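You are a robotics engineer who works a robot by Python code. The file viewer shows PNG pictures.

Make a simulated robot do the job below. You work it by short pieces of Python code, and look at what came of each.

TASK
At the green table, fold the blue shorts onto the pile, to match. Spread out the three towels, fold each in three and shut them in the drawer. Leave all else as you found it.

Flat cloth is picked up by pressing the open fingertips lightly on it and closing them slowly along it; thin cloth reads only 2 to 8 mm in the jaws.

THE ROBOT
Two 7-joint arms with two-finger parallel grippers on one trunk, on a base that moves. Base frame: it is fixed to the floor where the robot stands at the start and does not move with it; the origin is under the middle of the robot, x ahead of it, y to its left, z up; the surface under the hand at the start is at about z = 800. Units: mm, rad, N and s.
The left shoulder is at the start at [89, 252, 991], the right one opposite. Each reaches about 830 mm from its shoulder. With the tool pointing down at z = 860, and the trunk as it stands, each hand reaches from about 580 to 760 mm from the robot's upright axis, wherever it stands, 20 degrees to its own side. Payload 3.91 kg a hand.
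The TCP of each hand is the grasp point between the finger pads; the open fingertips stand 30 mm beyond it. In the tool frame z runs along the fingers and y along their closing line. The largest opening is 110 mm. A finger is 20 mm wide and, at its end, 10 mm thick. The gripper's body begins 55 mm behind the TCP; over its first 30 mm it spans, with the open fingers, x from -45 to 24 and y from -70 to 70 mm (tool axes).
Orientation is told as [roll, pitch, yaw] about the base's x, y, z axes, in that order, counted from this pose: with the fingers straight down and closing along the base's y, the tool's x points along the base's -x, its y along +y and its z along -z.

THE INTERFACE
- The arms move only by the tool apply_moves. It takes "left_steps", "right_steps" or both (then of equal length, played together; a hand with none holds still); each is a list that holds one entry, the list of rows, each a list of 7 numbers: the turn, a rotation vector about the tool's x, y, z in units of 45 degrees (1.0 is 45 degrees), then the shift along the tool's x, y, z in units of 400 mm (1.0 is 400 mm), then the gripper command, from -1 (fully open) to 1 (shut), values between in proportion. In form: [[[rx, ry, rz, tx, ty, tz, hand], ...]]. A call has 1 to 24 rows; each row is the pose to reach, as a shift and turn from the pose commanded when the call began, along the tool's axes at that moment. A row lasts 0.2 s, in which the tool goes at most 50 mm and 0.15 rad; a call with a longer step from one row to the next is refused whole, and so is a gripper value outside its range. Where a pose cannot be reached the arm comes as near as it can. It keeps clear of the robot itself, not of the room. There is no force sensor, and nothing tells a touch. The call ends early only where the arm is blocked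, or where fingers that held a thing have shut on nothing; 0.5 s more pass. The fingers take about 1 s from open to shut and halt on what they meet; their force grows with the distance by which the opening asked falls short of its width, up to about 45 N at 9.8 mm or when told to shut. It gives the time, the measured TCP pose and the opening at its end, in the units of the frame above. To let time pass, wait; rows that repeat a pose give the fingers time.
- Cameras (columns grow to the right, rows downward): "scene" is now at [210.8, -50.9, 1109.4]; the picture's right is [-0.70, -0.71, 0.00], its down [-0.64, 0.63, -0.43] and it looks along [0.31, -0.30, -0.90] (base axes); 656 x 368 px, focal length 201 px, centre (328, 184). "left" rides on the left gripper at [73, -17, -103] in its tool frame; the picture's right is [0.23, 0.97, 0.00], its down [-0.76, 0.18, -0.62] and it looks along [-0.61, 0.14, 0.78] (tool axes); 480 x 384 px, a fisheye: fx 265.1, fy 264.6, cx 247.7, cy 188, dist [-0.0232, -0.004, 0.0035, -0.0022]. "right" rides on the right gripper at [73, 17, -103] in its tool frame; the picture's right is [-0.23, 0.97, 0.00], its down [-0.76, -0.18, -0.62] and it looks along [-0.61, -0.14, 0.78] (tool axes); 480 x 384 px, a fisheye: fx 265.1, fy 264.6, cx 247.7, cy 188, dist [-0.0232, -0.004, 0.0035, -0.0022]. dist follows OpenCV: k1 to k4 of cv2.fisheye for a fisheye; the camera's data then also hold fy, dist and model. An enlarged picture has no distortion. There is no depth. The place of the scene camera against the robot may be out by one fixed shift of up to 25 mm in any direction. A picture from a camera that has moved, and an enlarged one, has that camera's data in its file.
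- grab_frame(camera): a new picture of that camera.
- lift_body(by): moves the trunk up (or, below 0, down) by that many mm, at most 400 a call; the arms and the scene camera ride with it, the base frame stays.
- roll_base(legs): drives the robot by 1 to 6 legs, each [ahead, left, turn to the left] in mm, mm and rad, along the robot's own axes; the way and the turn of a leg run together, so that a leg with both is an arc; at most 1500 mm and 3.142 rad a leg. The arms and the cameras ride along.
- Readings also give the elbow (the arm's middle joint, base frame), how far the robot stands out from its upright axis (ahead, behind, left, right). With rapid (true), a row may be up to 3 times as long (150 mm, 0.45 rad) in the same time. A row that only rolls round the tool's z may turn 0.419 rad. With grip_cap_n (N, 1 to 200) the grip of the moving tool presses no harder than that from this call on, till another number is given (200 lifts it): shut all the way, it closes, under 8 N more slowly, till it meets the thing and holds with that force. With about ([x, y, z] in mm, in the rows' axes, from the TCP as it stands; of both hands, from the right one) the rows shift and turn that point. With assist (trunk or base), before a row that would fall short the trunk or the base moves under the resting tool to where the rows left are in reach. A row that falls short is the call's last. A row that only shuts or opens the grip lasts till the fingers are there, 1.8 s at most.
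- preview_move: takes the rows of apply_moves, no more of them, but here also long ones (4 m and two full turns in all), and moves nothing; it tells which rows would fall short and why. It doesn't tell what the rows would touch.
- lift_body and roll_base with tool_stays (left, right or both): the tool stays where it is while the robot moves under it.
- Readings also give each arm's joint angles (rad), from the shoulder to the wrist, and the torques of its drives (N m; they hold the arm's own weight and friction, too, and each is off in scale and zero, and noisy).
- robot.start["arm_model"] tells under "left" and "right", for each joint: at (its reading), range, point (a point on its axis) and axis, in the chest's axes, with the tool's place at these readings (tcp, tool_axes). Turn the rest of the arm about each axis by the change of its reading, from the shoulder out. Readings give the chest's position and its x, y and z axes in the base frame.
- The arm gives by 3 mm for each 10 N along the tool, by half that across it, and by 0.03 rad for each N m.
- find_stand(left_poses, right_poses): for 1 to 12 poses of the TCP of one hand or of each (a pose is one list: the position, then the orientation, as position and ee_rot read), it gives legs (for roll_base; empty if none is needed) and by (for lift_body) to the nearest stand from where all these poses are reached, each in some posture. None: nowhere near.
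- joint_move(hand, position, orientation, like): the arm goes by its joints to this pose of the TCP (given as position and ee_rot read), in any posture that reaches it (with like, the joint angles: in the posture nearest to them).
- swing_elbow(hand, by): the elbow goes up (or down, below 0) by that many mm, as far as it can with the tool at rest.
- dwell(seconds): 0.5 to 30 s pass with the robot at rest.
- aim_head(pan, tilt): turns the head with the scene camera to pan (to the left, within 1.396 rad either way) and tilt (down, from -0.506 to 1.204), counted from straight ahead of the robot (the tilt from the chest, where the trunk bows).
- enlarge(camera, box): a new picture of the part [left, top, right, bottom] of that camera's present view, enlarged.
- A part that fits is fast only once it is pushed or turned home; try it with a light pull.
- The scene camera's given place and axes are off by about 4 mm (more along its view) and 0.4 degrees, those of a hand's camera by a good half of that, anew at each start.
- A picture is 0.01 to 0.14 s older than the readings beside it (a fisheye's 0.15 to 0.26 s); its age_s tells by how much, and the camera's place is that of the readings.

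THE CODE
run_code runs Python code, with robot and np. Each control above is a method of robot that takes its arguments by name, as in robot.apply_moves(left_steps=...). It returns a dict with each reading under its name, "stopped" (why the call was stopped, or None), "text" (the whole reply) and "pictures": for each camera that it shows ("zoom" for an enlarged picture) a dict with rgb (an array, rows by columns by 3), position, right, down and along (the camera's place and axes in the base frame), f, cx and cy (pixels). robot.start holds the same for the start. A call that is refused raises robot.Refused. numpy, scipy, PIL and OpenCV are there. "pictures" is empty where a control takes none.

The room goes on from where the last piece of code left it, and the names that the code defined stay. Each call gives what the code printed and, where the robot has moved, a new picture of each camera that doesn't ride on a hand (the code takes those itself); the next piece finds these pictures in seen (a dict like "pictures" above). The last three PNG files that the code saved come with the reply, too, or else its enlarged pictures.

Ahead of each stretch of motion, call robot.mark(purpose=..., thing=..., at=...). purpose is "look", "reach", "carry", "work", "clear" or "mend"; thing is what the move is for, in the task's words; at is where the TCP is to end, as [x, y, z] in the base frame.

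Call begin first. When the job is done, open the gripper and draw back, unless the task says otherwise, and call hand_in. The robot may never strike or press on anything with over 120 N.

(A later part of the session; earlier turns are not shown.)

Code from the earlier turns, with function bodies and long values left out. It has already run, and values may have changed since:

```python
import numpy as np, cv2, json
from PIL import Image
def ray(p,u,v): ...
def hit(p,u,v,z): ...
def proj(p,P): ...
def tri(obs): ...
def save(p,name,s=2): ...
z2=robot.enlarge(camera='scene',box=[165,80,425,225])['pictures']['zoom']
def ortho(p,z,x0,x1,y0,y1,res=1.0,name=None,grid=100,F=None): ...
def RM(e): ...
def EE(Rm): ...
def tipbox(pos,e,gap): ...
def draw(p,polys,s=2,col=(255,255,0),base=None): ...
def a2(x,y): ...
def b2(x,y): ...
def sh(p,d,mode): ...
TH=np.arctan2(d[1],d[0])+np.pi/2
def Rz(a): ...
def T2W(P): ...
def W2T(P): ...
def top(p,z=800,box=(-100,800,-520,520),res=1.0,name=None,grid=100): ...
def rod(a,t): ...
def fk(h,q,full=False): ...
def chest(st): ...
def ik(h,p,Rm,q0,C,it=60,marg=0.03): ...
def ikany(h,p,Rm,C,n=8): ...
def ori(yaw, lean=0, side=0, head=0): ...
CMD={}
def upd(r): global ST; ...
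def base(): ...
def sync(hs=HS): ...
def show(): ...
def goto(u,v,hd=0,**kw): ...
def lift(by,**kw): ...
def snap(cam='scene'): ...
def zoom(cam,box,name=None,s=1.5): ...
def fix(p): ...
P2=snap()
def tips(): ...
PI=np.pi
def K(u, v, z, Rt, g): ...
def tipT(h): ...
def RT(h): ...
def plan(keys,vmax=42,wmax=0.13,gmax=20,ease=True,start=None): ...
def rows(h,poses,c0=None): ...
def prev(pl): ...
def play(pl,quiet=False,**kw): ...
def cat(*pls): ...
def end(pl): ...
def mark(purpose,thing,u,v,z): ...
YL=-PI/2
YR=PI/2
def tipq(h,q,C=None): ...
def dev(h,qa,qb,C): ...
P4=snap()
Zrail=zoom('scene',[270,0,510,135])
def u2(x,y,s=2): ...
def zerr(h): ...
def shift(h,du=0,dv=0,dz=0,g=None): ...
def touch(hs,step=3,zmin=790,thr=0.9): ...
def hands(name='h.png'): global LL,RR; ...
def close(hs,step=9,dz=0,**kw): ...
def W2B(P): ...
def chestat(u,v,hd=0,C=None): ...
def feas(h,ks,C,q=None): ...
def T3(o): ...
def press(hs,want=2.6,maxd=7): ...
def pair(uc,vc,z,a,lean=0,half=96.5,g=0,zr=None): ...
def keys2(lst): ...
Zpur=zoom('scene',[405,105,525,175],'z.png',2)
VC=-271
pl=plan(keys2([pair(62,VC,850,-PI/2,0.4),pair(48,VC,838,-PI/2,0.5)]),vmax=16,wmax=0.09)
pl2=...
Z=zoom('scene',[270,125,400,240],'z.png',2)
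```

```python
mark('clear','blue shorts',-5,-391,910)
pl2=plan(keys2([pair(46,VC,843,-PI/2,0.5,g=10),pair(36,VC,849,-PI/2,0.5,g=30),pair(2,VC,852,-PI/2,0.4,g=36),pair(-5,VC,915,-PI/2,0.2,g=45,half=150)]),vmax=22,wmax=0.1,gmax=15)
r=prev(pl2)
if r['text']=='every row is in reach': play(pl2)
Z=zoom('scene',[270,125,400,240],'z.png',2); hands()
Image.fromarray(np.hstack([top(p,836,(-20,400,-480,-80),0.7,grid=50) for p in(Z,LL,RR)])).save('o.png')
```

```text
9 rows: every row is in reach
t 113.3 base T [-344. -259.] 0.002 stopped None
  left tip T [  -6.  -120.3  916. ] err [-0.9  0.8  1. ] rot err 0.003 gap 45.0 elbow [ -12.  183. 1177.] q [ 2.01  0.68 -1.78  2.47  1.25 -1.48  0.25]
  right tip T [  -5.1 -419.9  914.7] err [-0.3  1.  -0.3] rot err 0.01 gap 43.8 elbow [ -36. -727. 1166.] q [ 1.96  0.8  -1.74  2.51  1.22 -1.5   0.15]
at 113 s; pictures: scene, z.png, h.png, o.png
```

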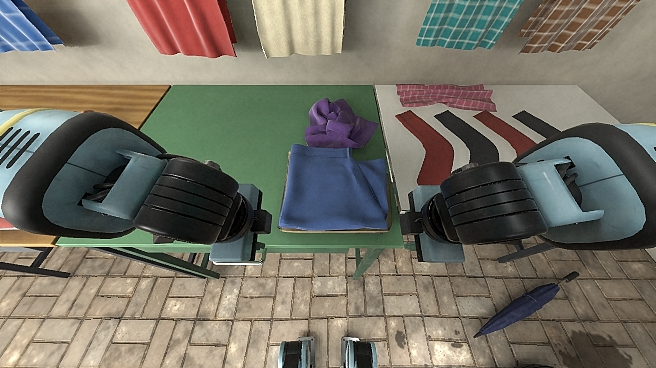

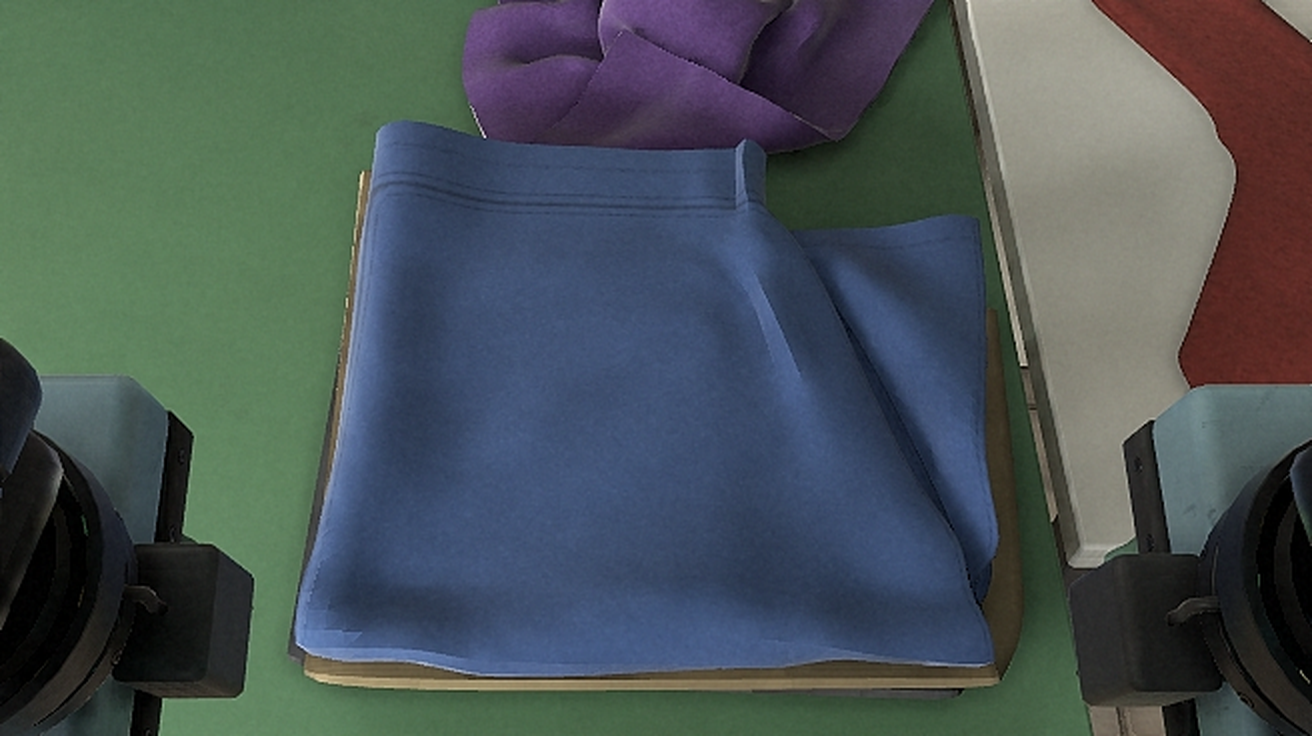

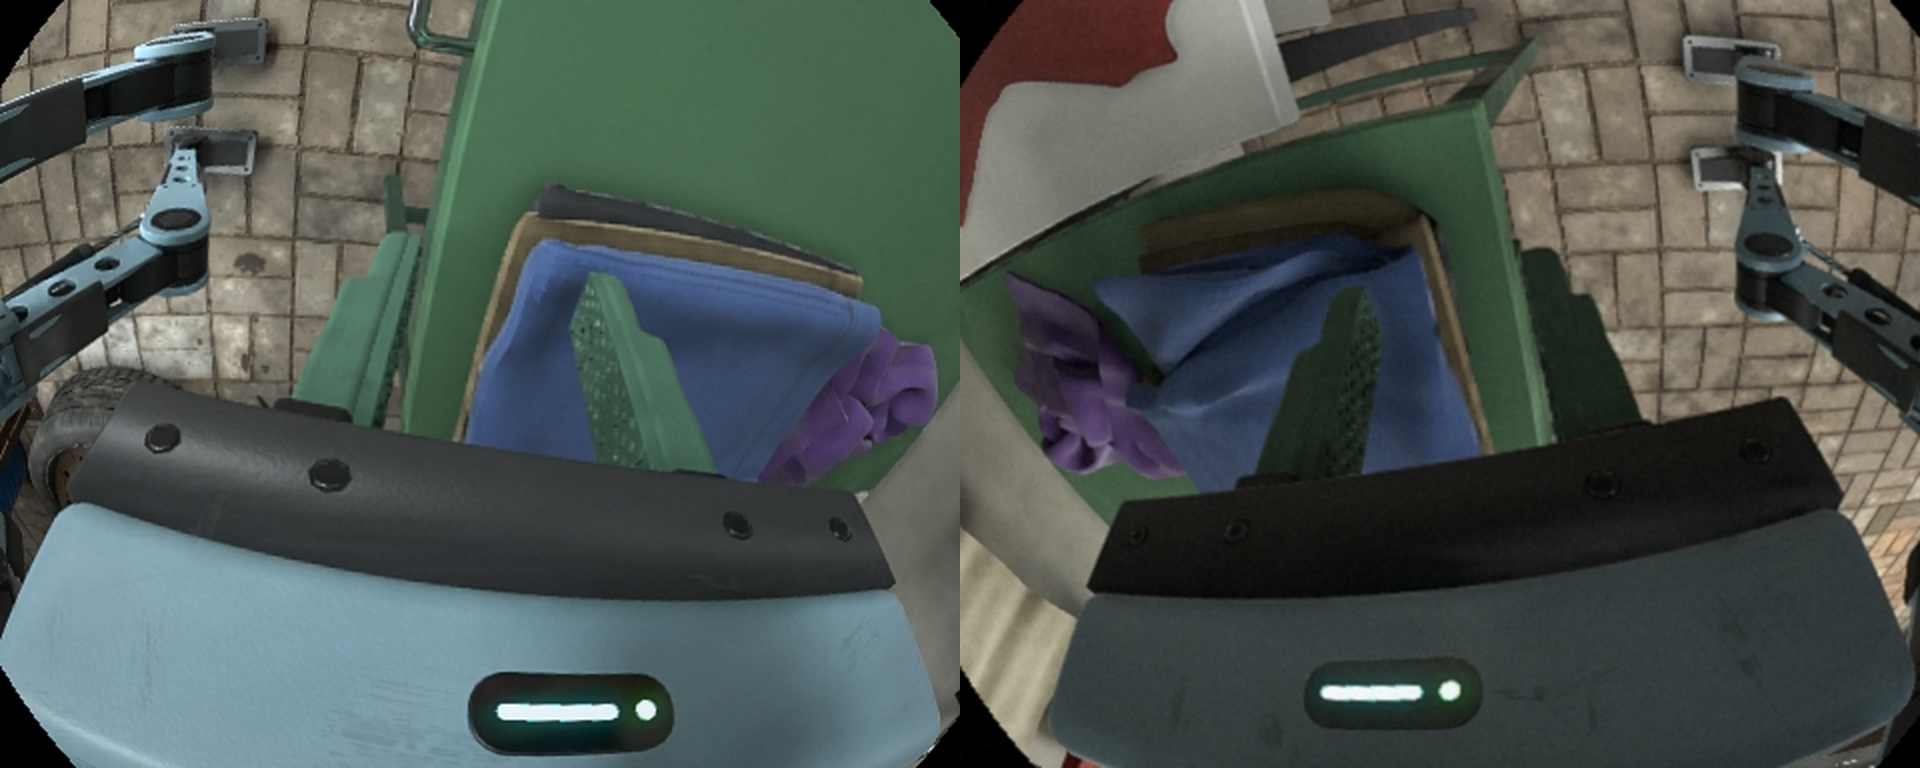

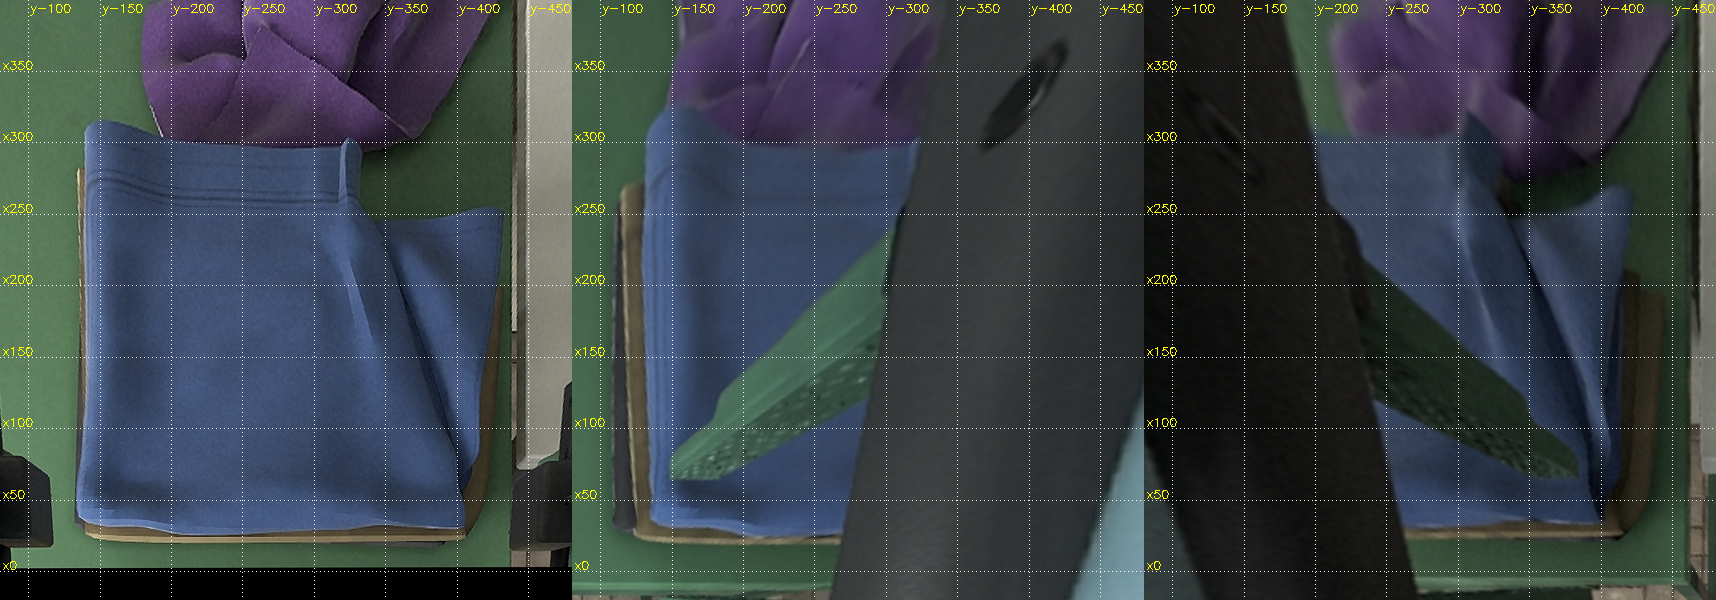

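```python
Zpur2=zoom('scene',[285,90,400,155],'z.png',2)
Zrail2=zoom('scene',[120,0,360,135],'z2.png',2)
save(Zrail,'z3.png',2)
```

```text
at 113 s; pictures: z.png, z2.png, z3.png
```

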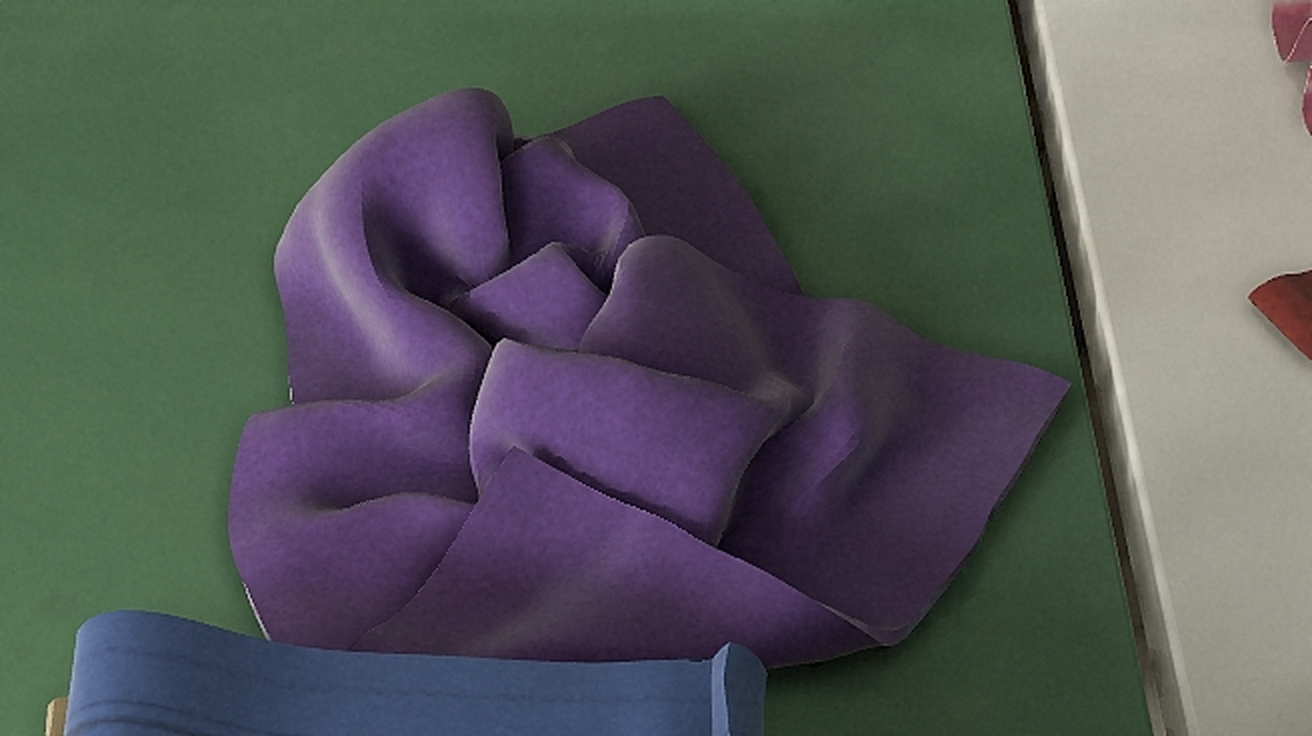

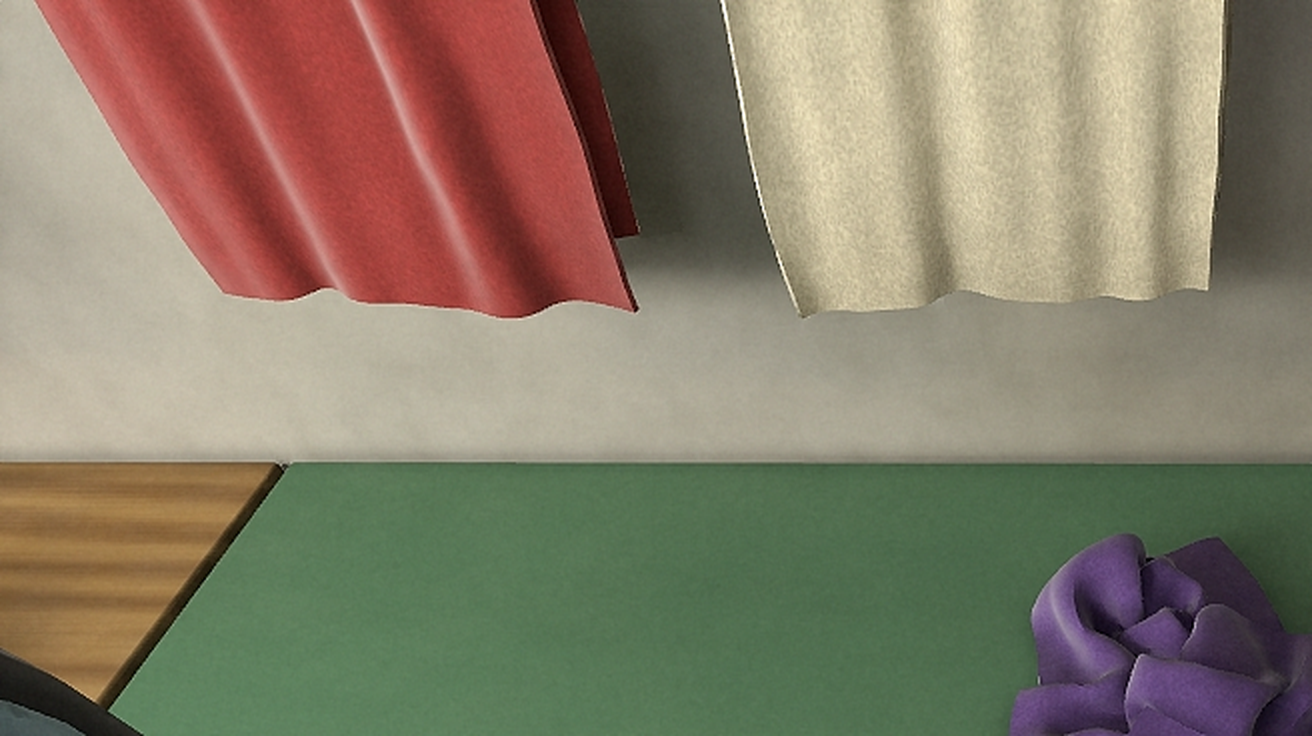

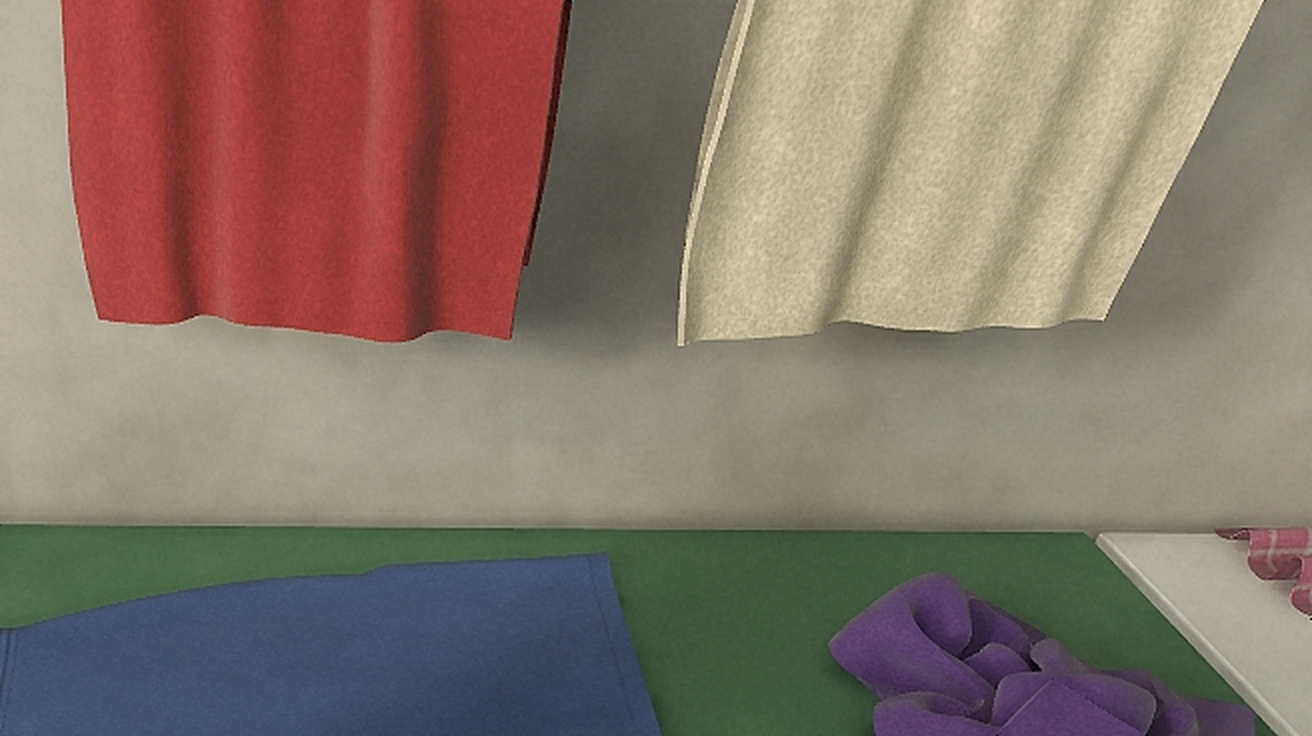

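```python
z2f=fix(z2)
def u15(x,y): return u2(x,y,1.5)
print('red BL',T3([(Zrail2,*u2(224,293)),(Zrail,*u2(99,319))]))
print('red BR',T3([(Zrail2,*u2(636,311)),(Zrail,*u2(511,339)),(z2f,*u15(506,355))]))
print('red back BR',T3([(Zrail2,*u2(638,233)),(Zrail,*u2(528,264)),(z2f,*u15(511,314))]))
print('cream BL',T3([(Zrail2,*u2(804,318)),(Zrail,*u2(683,346)),(z2f,*u15(613,350))]))
print('cream BR',T3([(Zrail2,*u2(1209,290)),(Zrail,*u2(1105,320)),(z2f,*u15(846,320))]))
def hitu(p,x,y,u):
    o=W2T(p['position']); d=ray(p,x,y)@Rz(TH); return (o+d*(u-o[0])/d[0]).round(0)
for nm,xy in[('red TL',(171,59)),('red TR',(508,63)),('cream TL',(612,65)),('cream TR',(879,70)),('rail L',(55,78)),('rail R',(940,87))]: print(nm,hitu(z2f,*u15(*xy),600),hitu(z2f,*u15(*xy),620))
print('purple A',T3([(Zpur2,*u2(515,447)),(Zpur,*u2(640,393))]))
print('purple B',T3([(Zpur2,*u2(1071,383)),(Zpur,*u2(1035,400))]))
print('purple C',T3([(Zpur2,*u2(663,96)),(Zpur,*u2(497,97))]))
print('purple AB bend',T3([(Zpur2,*u2(893,641)),(Zpur,*u2(961,668))]))
print('purple ridge',T3([(Zpur2,*u2(500,339)),(Zpur,*u2(546,362))]))
print('purple top',T3([(Zpur2,*u2(478,89)),(Zpur,*u2(440,107))]))
print('purple BC meet',T3([(Zpur2,*u2(802,293)),(Zpur,*u2(727,303))]))
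print('drawer front (u=0)',hitu(P2,*u2(535,533),0),hitu(P2,*u2(1010,543),0),hitu(P2,*u2(535,533),20))
print('handle',W2T([335.5,-152.4,714.6]),W2T([289.1,-277.3,714]))
save(P4,'a.png',2)
```

```text
red BL (array([578.4, 298.8, 985.3]), [0.3, 0.3])
red BR (array([573.6,  49.8, 977.4]), [0.1, 0.6, 0.7])
red back BR (array([ 595.9,   41.4, 1010.6]), [0.1, 0.3, 0.3])
cream BL (array([569.9, -52.9, 975.5]), [0.3, 1.4, 1.7])
cream BR (array([ 572.8, -300. ,  989.7]), [0.2, 1.0, 0.9])
red TL [ 600.  295. 1228.] [ 620.  300. 1229.]
red TR [ 600.   33. 1229.] [ 620.   31. 1230.]
cream TL [ 600.  -58. 1229.] [ 620.  -63. 1230.]
cream TR [ 600. -322. 1228.] [ 620. -335. 1229.]
rail L [ 600.  377. 1214.] [ 620.  385. 1214.]
rail R [ 600. -392. 1214.] [ 620. -406. 1214.]
purple A (array([ 393.7, -264.9,  845.6]), [14.4, 14.4])
purple B (array([ 456.8, -449.1,  798.1]), [0.6, 0.6])
purple C (array([ 608.1, -318.9,  800.5]), [0.0, 0.0])
purple AB bend (array([ 349. , -381.2,  791.2]), [1.9, 1.9])
purple ridge (array([ 434.3, -259.2,  835.8]), [1.7, 1.7])
purple top (array([ 538.2, -251.6,  850.9]), [0.3, 0.3])
purple BC meet (array([ 500.1, -362.5,  799.8]), [0.7, 0.7])
drawer front (u=0) [  0. 303. 714.] [   0. -270.  707.] [ 20. 321. 655.]
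handle [-24.26541193  63.38938702 714.6       ] [-24.15357139 -69.85083774 714.        ]
at 113 s; pictures: a.png
```

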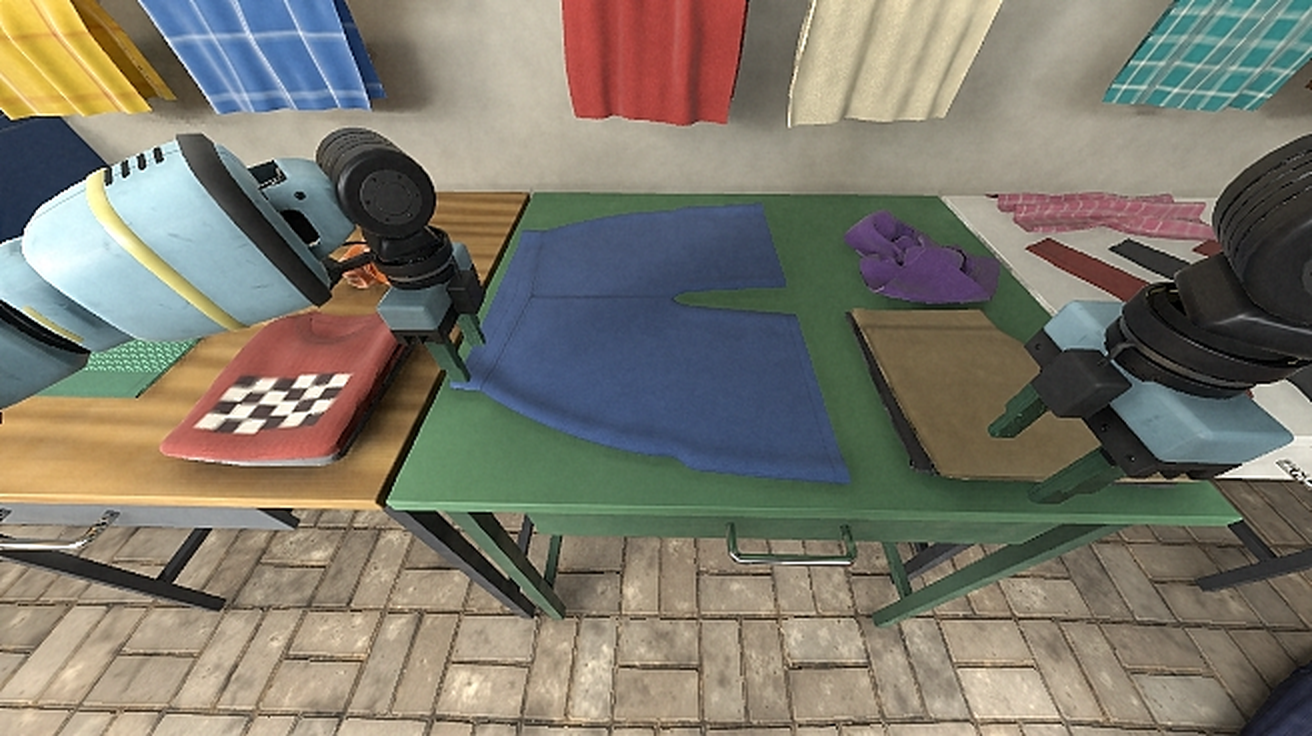

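```python
B=W2T(hit(Zpur2,*u2(1071,383),802)); Bs=W2T(hit(Zpur2,*u2(960,560),802)); Bl=W2T(hit(Zpur2,*u2(930,343),802))
print(B,Bs,Bl,'green edge',W2T(hit(Zpur2,*u2(1083,400),800)),'white edge',W2T(hit(Zpur2,*u2(1100,400),800)))
print('white corner',T3([(Z,*u2(1072,560)),(RR,*u2(1283-960,122))]))
ds=(Bs-B)[:2]; ds/=np.linalg.norm(ds); dl=np.array([ds[1],-ds[0]]); print(ds,dl)
G=B[:2]+27*ds+22*dl; yawB=np.arctan2(dl[1],dl[0])+YR; print(G,yawB)
mark('reach','purple towel',G[0],G[1],800)
goto(-205,-240)
pl=plan({'left':[K(330,-110,930,ori(YL-0.3,0.1),40),K(370,-140,910,ori(YL-0.35,0.0),40)],'right':[K(G[0]-30,G[1],900,ori(yawB-0.1),38),K(G[0],G[1],835,ori(yawB),38)]},vmax=38)
r=prev(pl)
if r['text']=='every row is in reach': play(pl)
P=snap(); save(P,'scene.png'); hands()
```

```text
[ 451.34244522 -447.4388318   802.        ] [ 370.28430903 -402.02971166  802.        ] [ 470.93092507 -402.91813883  802.        ] green edge [ 445.4455224  -451.02077282  800.        ] white edge [ 445.4594033 -456.6182437  800.       ]
white corner (array([ 103.4, -465. ,  785.5]), [5.0, 5.0])
[-0.87243     0.48873908] [0.48873908 0.87243   ]
[ 438.53909486 -415.04941656] 2.6309487837278693
leg [139.  19.] -0.002 took 1.9 None
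12 rows: every row is in reach
t 118.0 base T [-201. -238.] 0.001 stopped None
  left tip T [ 370.4 -139.6  909.6] err [ 0.5  0.5 -0.4] rot err 0.004 gap 39.0 elbow [ 174.   95. 1167.] q [ 1.96  0.33 -1.7   1.3   1.6  -1.45 -0.95]
  right tip T [ 440.2 -412.7  835.5] err [1.6 2.4 0.5] rot err 0.004 gap 37.8 elbow [ 173. -553. 1123.] q [ 1.83  0.28 -1.71  0.86  1.58 -1.35 -2.05]
at 118 s; pictures: scene, scene.png, h.png
```

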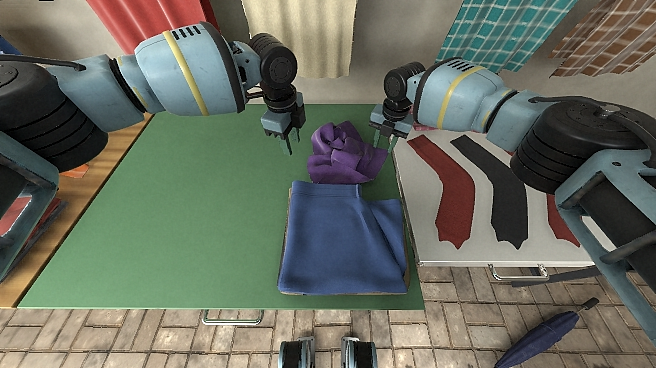

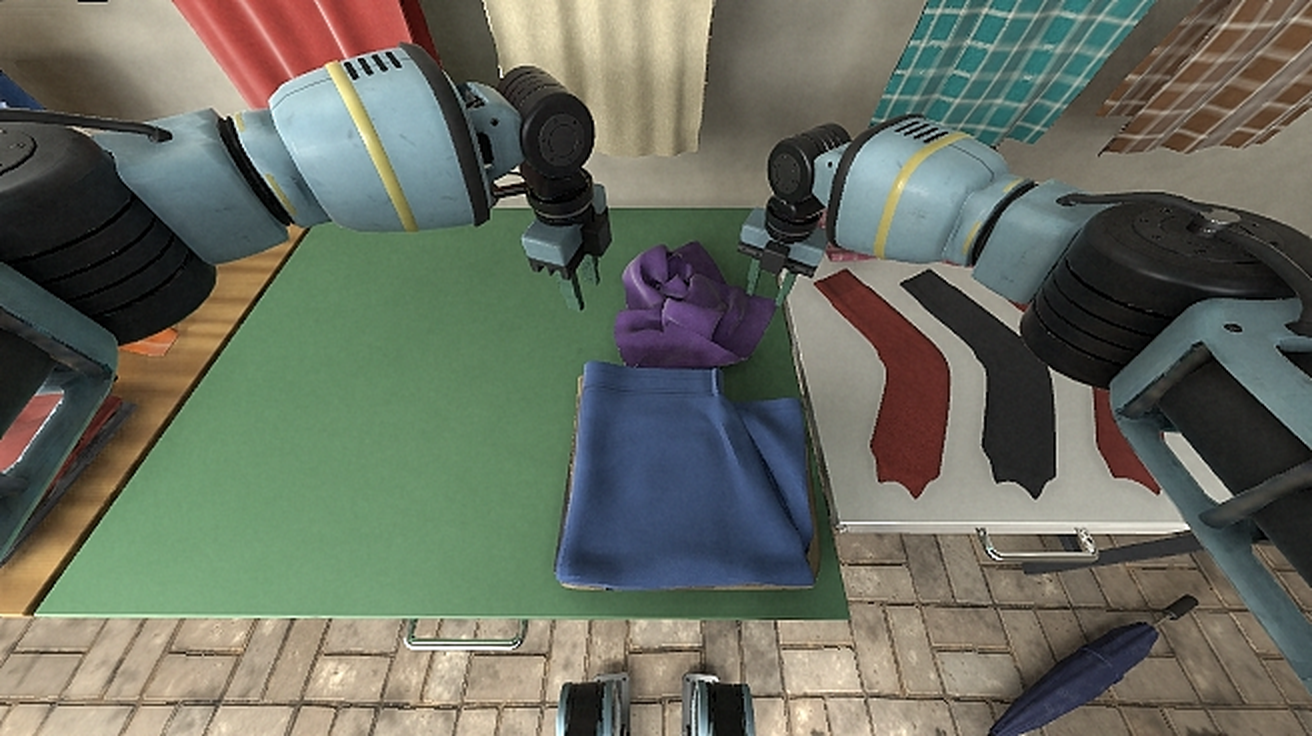

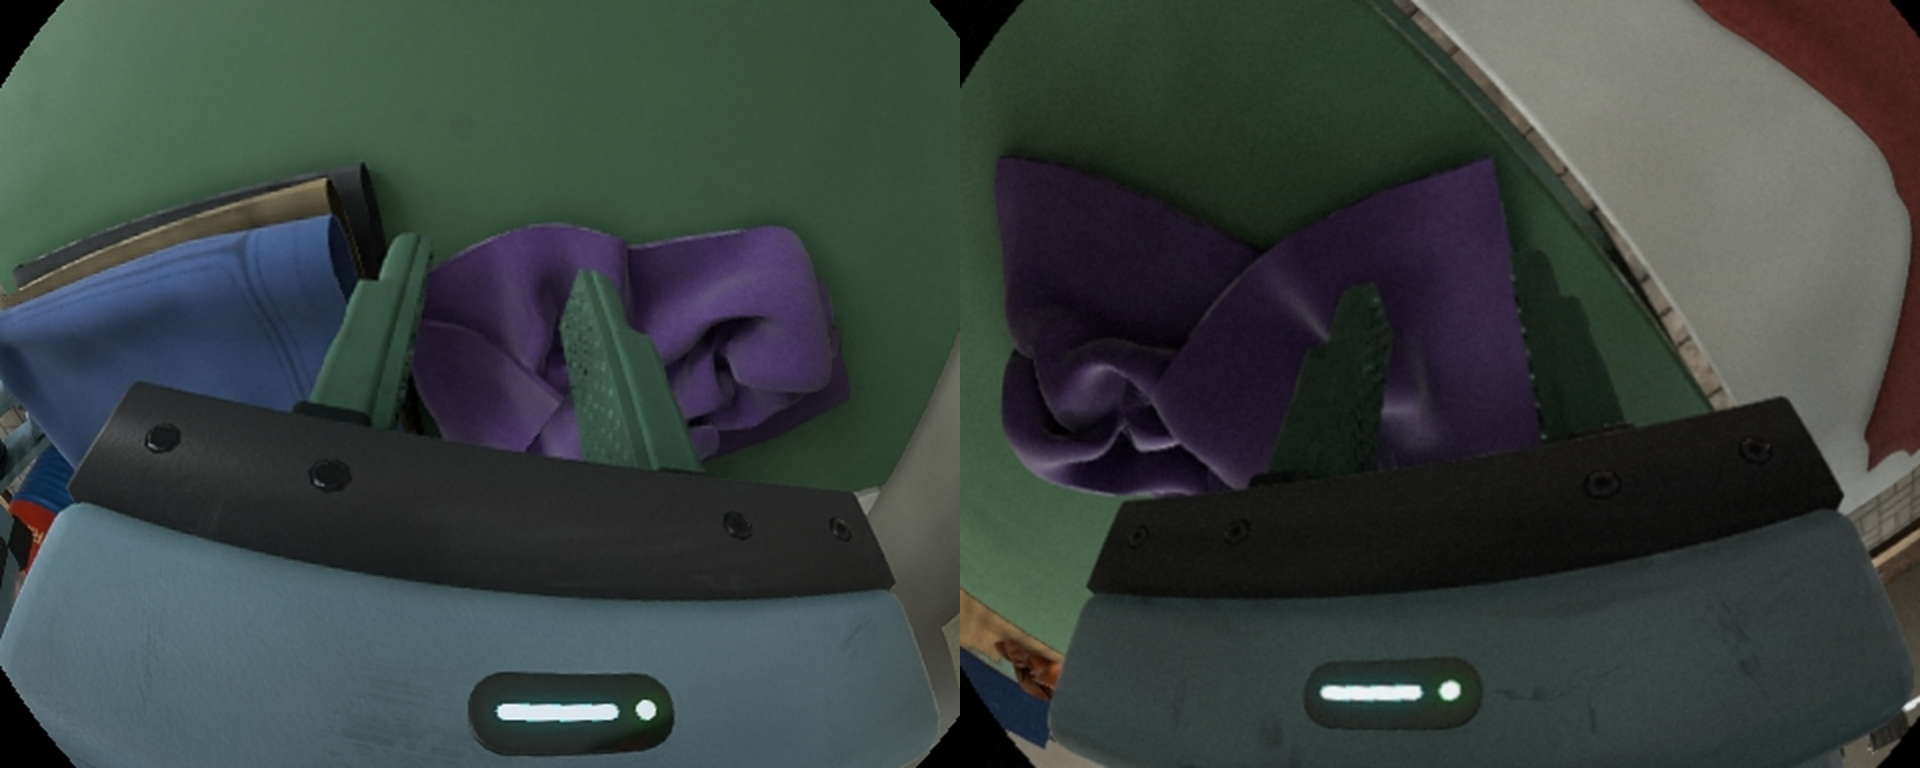

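```python
Za=zoom('left',[200,140,310,240],'z.png',2)
Zp3=zoom('scene',[295,115,405,190],'z2.png',2)
print('A',T3([(LL,*u2(563,401)),(Zpur2,*u2(515,447))]))
print('B',T3([(RR,*u2(1493-960,157)),(Zpur2,*u2(1071,383))]), W2T(hit(RR,*u2(1493-960,157),802)))
```

```text
A (array([ 394.6, -262.5,  823.3]), [1.9, 1.9])
B (array([ 454. , -445.4,  800.6]), [2.7, 2.7]) [ 455.17728896 -443.06302009  802.        ]
at 118 s; pictures: z.png, z2.png
```

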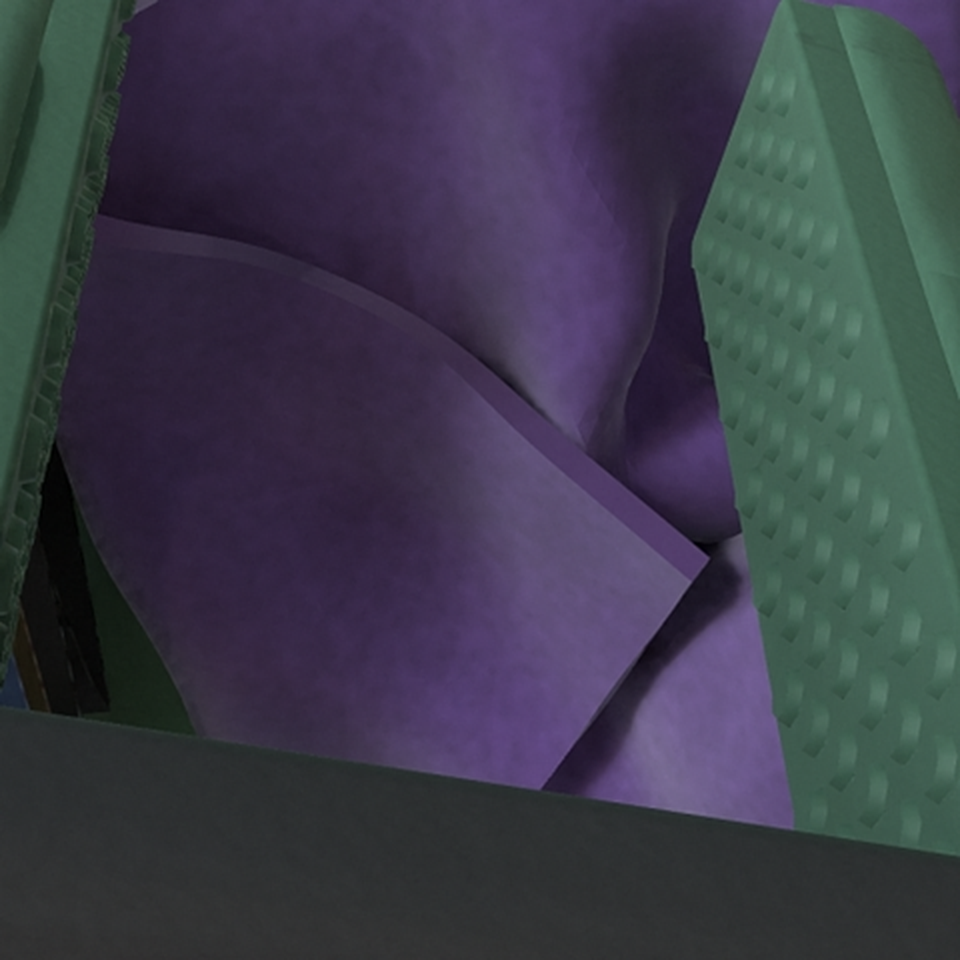

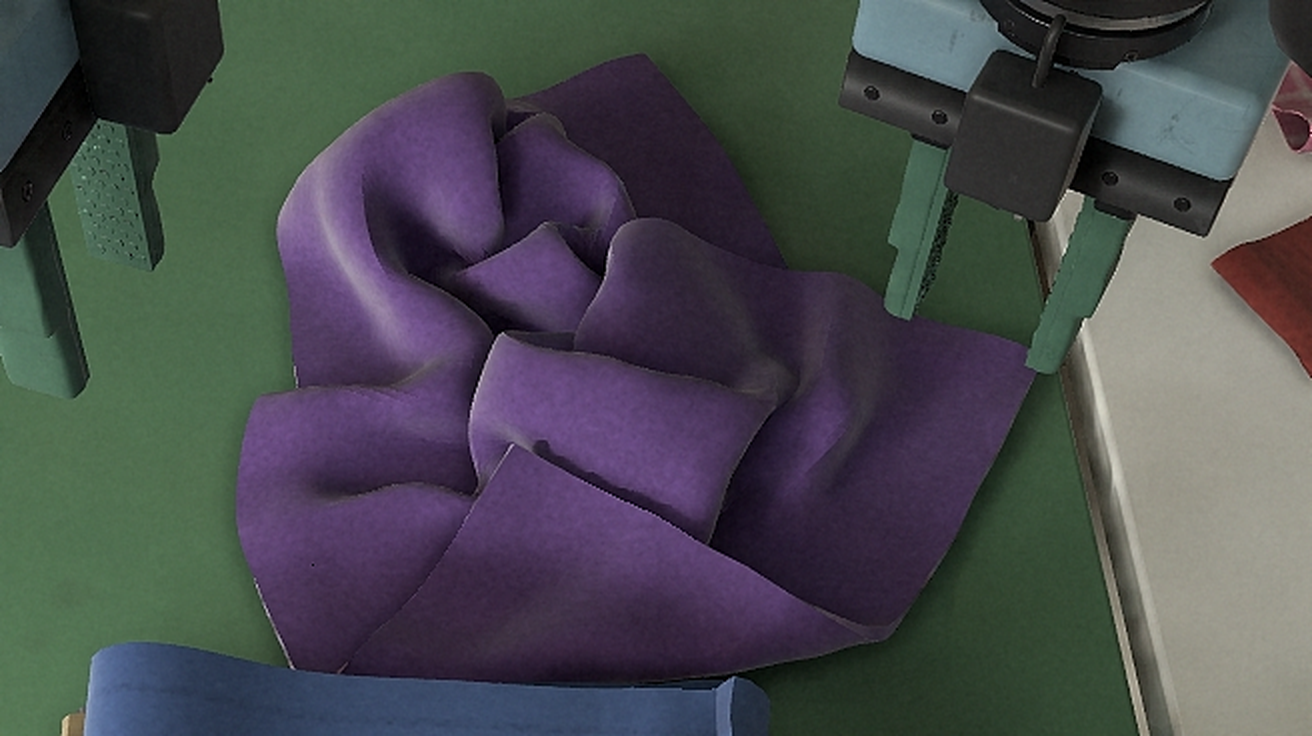

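```python
sync(['right']); CMD['right'][2]=38.
B=np.array([454.5,-444]); G=B+26*ds+15*dl
play(plan({'right':[K(G[0],G[1],802,ori(yawB),38)]},vmax=14),quiet=True); print(zerr('right'))
press(['right'],2.3)
close(['right'],step=12.7)
hands()
```

```text
1.2000000000000455
press {'right': (np.float64(800.9), np.float64(1.8))}
t 126.0 base T [-201. -238.] 0.001 stopped None
  left tip T [ 370.  -139.5  909.8] err [ 0.   0.6 -0.2] rot err 0.004 gap 39.0 elbow [ 173.   96. 1167.] q [ 1.96  0.34 -1.7   1.31  1.6  -1.44 -0.95]
  right tip T [ 439.1 -418.1  802.7] err [-0.3 -0.   1.8] rot err 0.009 gap 5.0 elbow [ 170. -549. 1104.] q [ 1.77  0.27 -1.7   0.81  1.56 -1.3  -2.08]
at 126 s; pictures: scene, h.png
```

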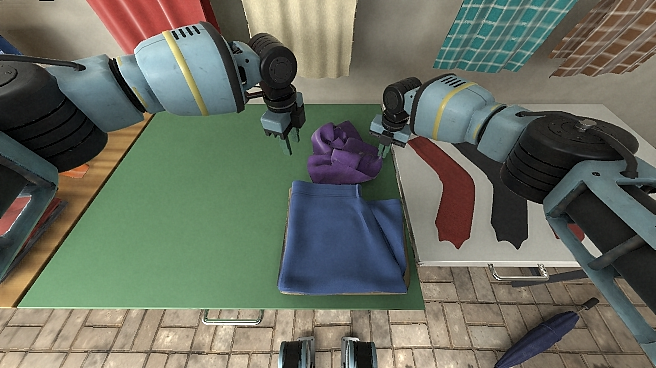

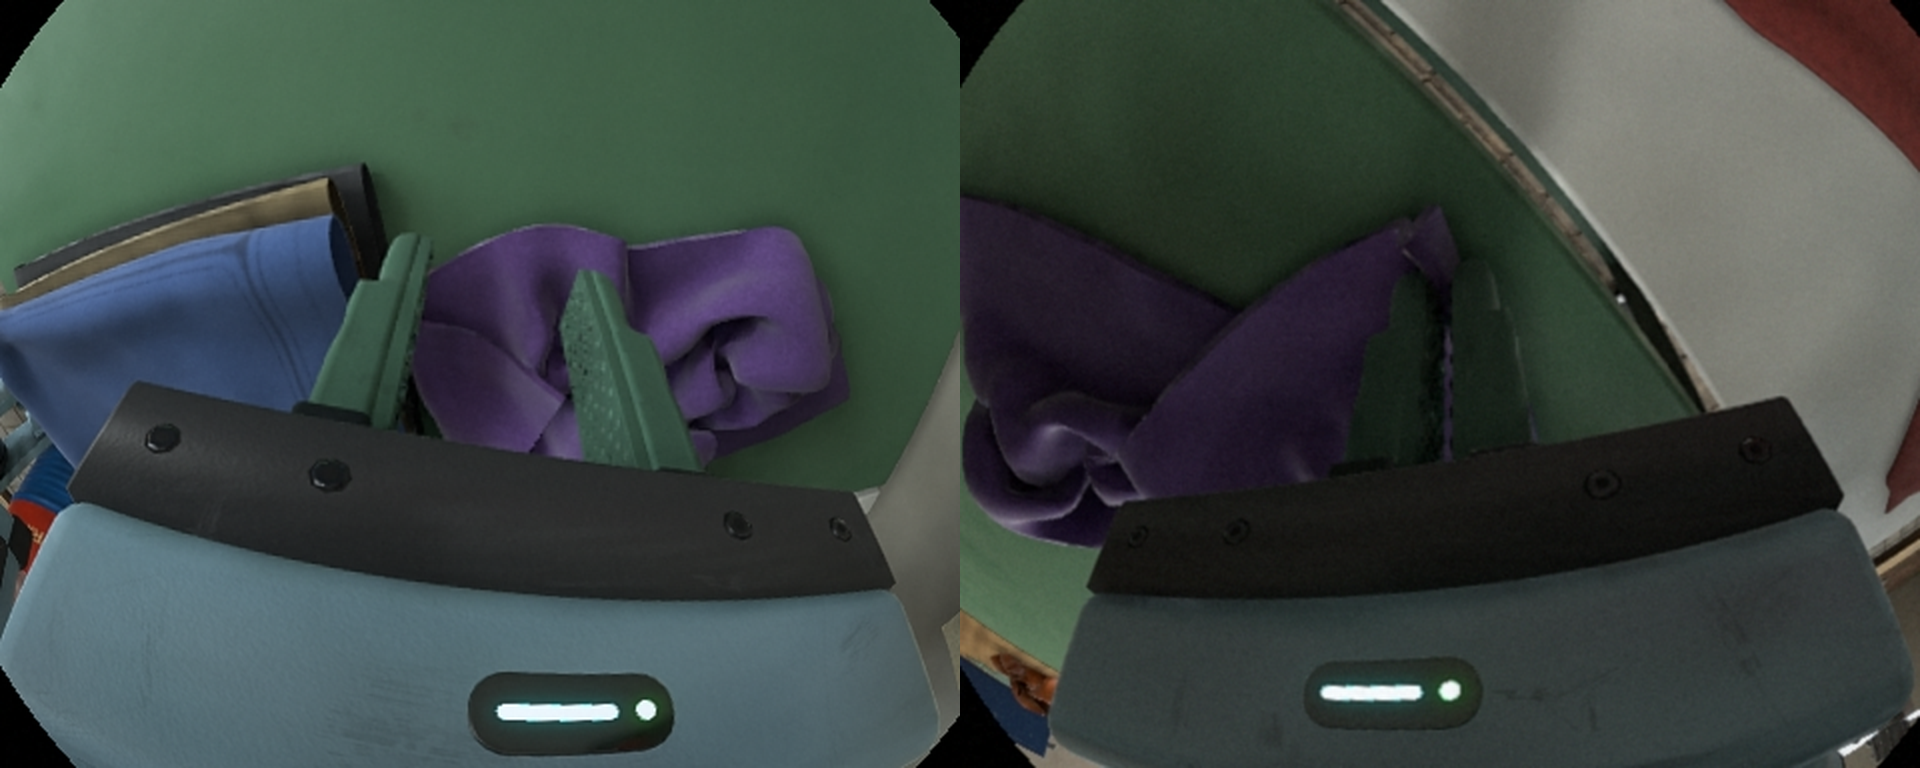

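```python
mark('carry','purple towel',420,-320,1230)
pl=plan({'right':[K(440,-400,900,ori(yawB-0.15,0.05),0),K(435,-350,1070,ori(YR+0.4,0.25),0),K(420,-320,1230,ori(YR,0.5),0)],
 'left':[K(365,-110,930,ori(YL-0.25,0,-0.2),44),K(370,-70,970,ori(YL-0.1,0,-0.6),50),K(375,-60,990,ori(YL,0,-1.1),50)]},vmax=36)
r=prev(pl)
if r['text']=='every row is in reach': play(pl)
P=snap(); save(P,'scene.png'); hands()
```

```text
14 rows: every row is in reach
t 129.3 base T [-201. -238.] 0.001 stopped None
  left tip T [376.  -60.1 990. ] err [ 1. -0. -0.] rot err 0.003 gap 51.0 elbow [  84.  238. 1095.] q [ 1.6   0.82 -1.22  1.29  2.37 -1.19 -1.36]
  right tip T [ 418.6 -320.2 1230.2] err [-1.3 -0.1  0.3] rot err 0.005 gap 4.8 elbow [ 139. -555. 1325.] q [ 2.44  0.28 -1.54  1.25  1.54 -1.59 -0.61]
at 130 s; pictures: scene, scene.png, h.png
```

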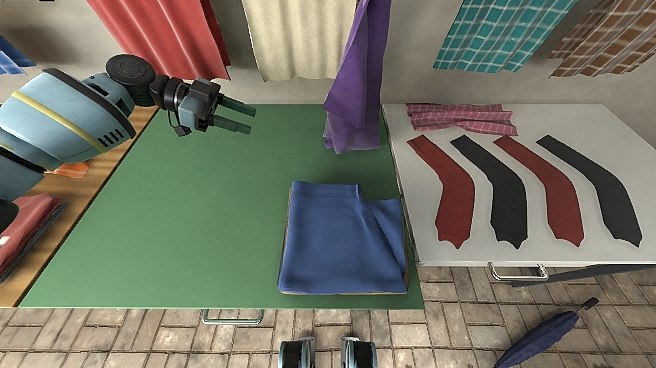

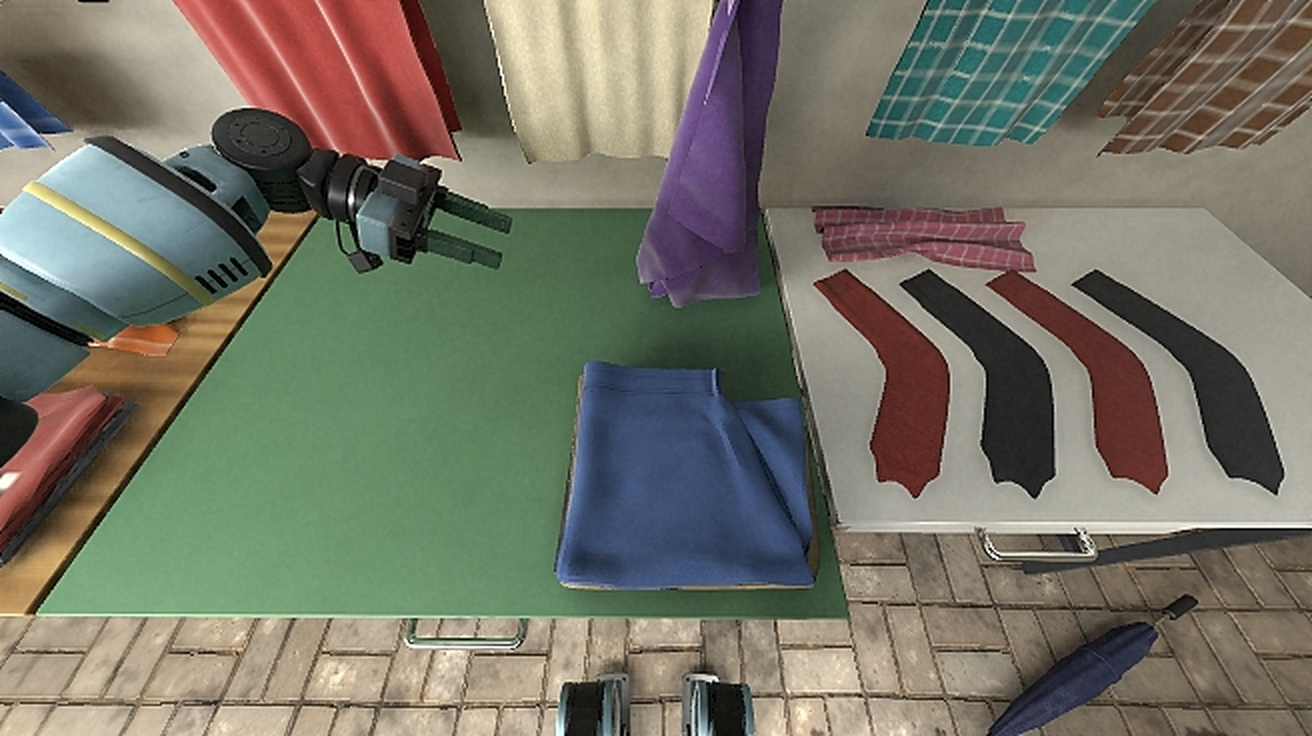

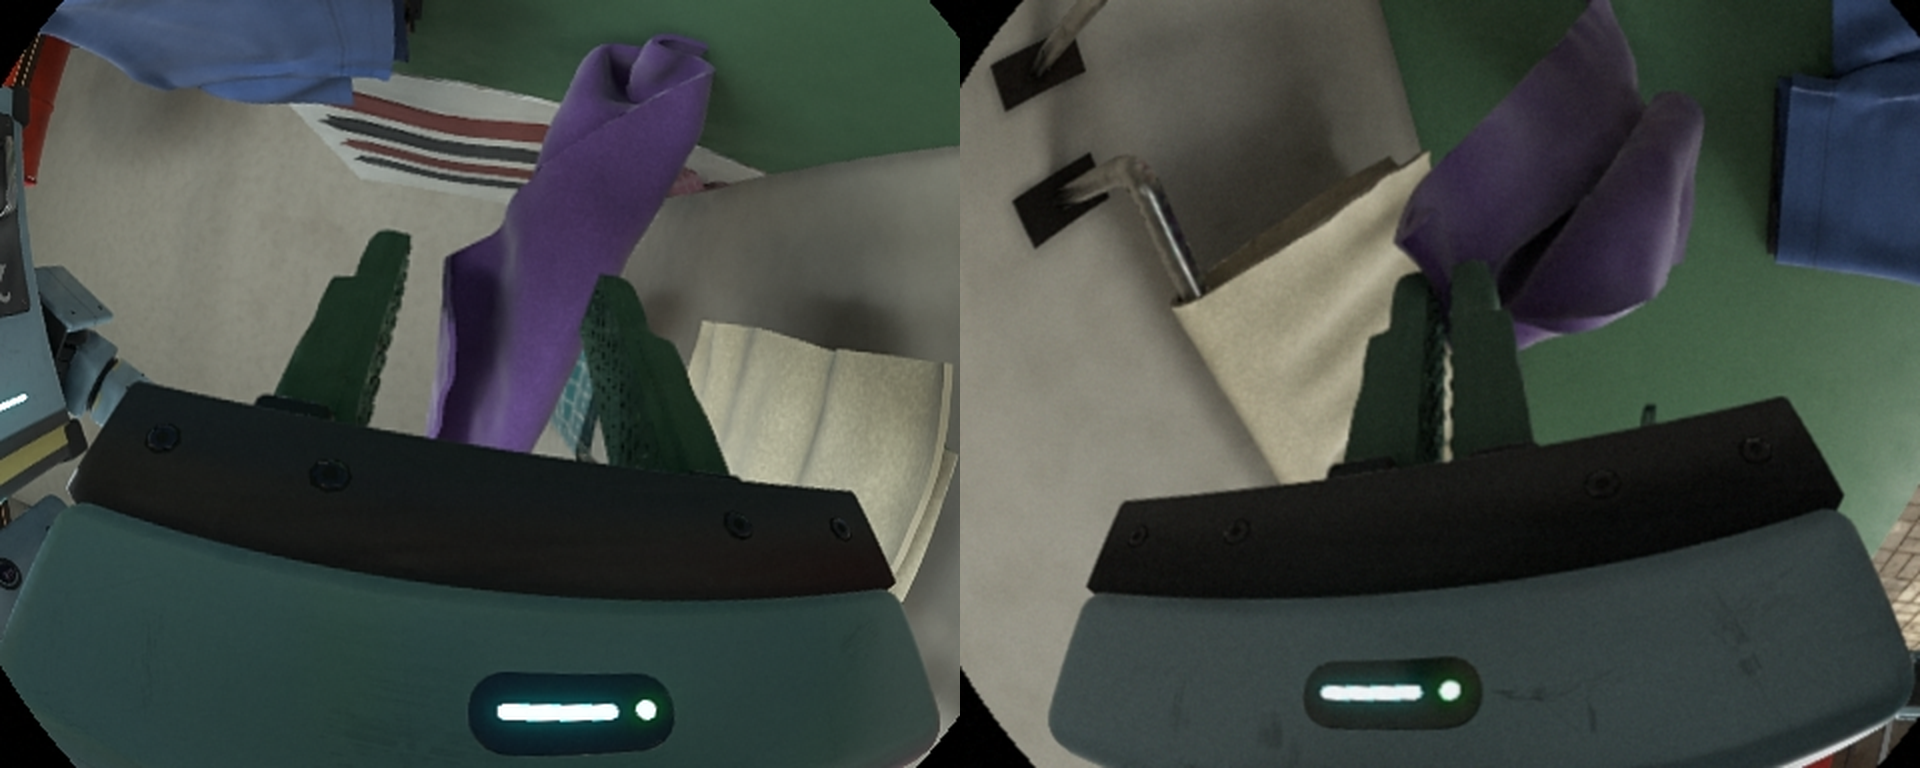

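```python
Za=zoom('left',[190,90,320,230],'z.png',2)
Zb=zoom('scene',[270,0,450,160],'z2.png',2)
Zc=zoom('scene',[310,0,420,75],'z3.png',2)
```

```text
at 133 s; pictures: z.png, z2.png, z3.png
```

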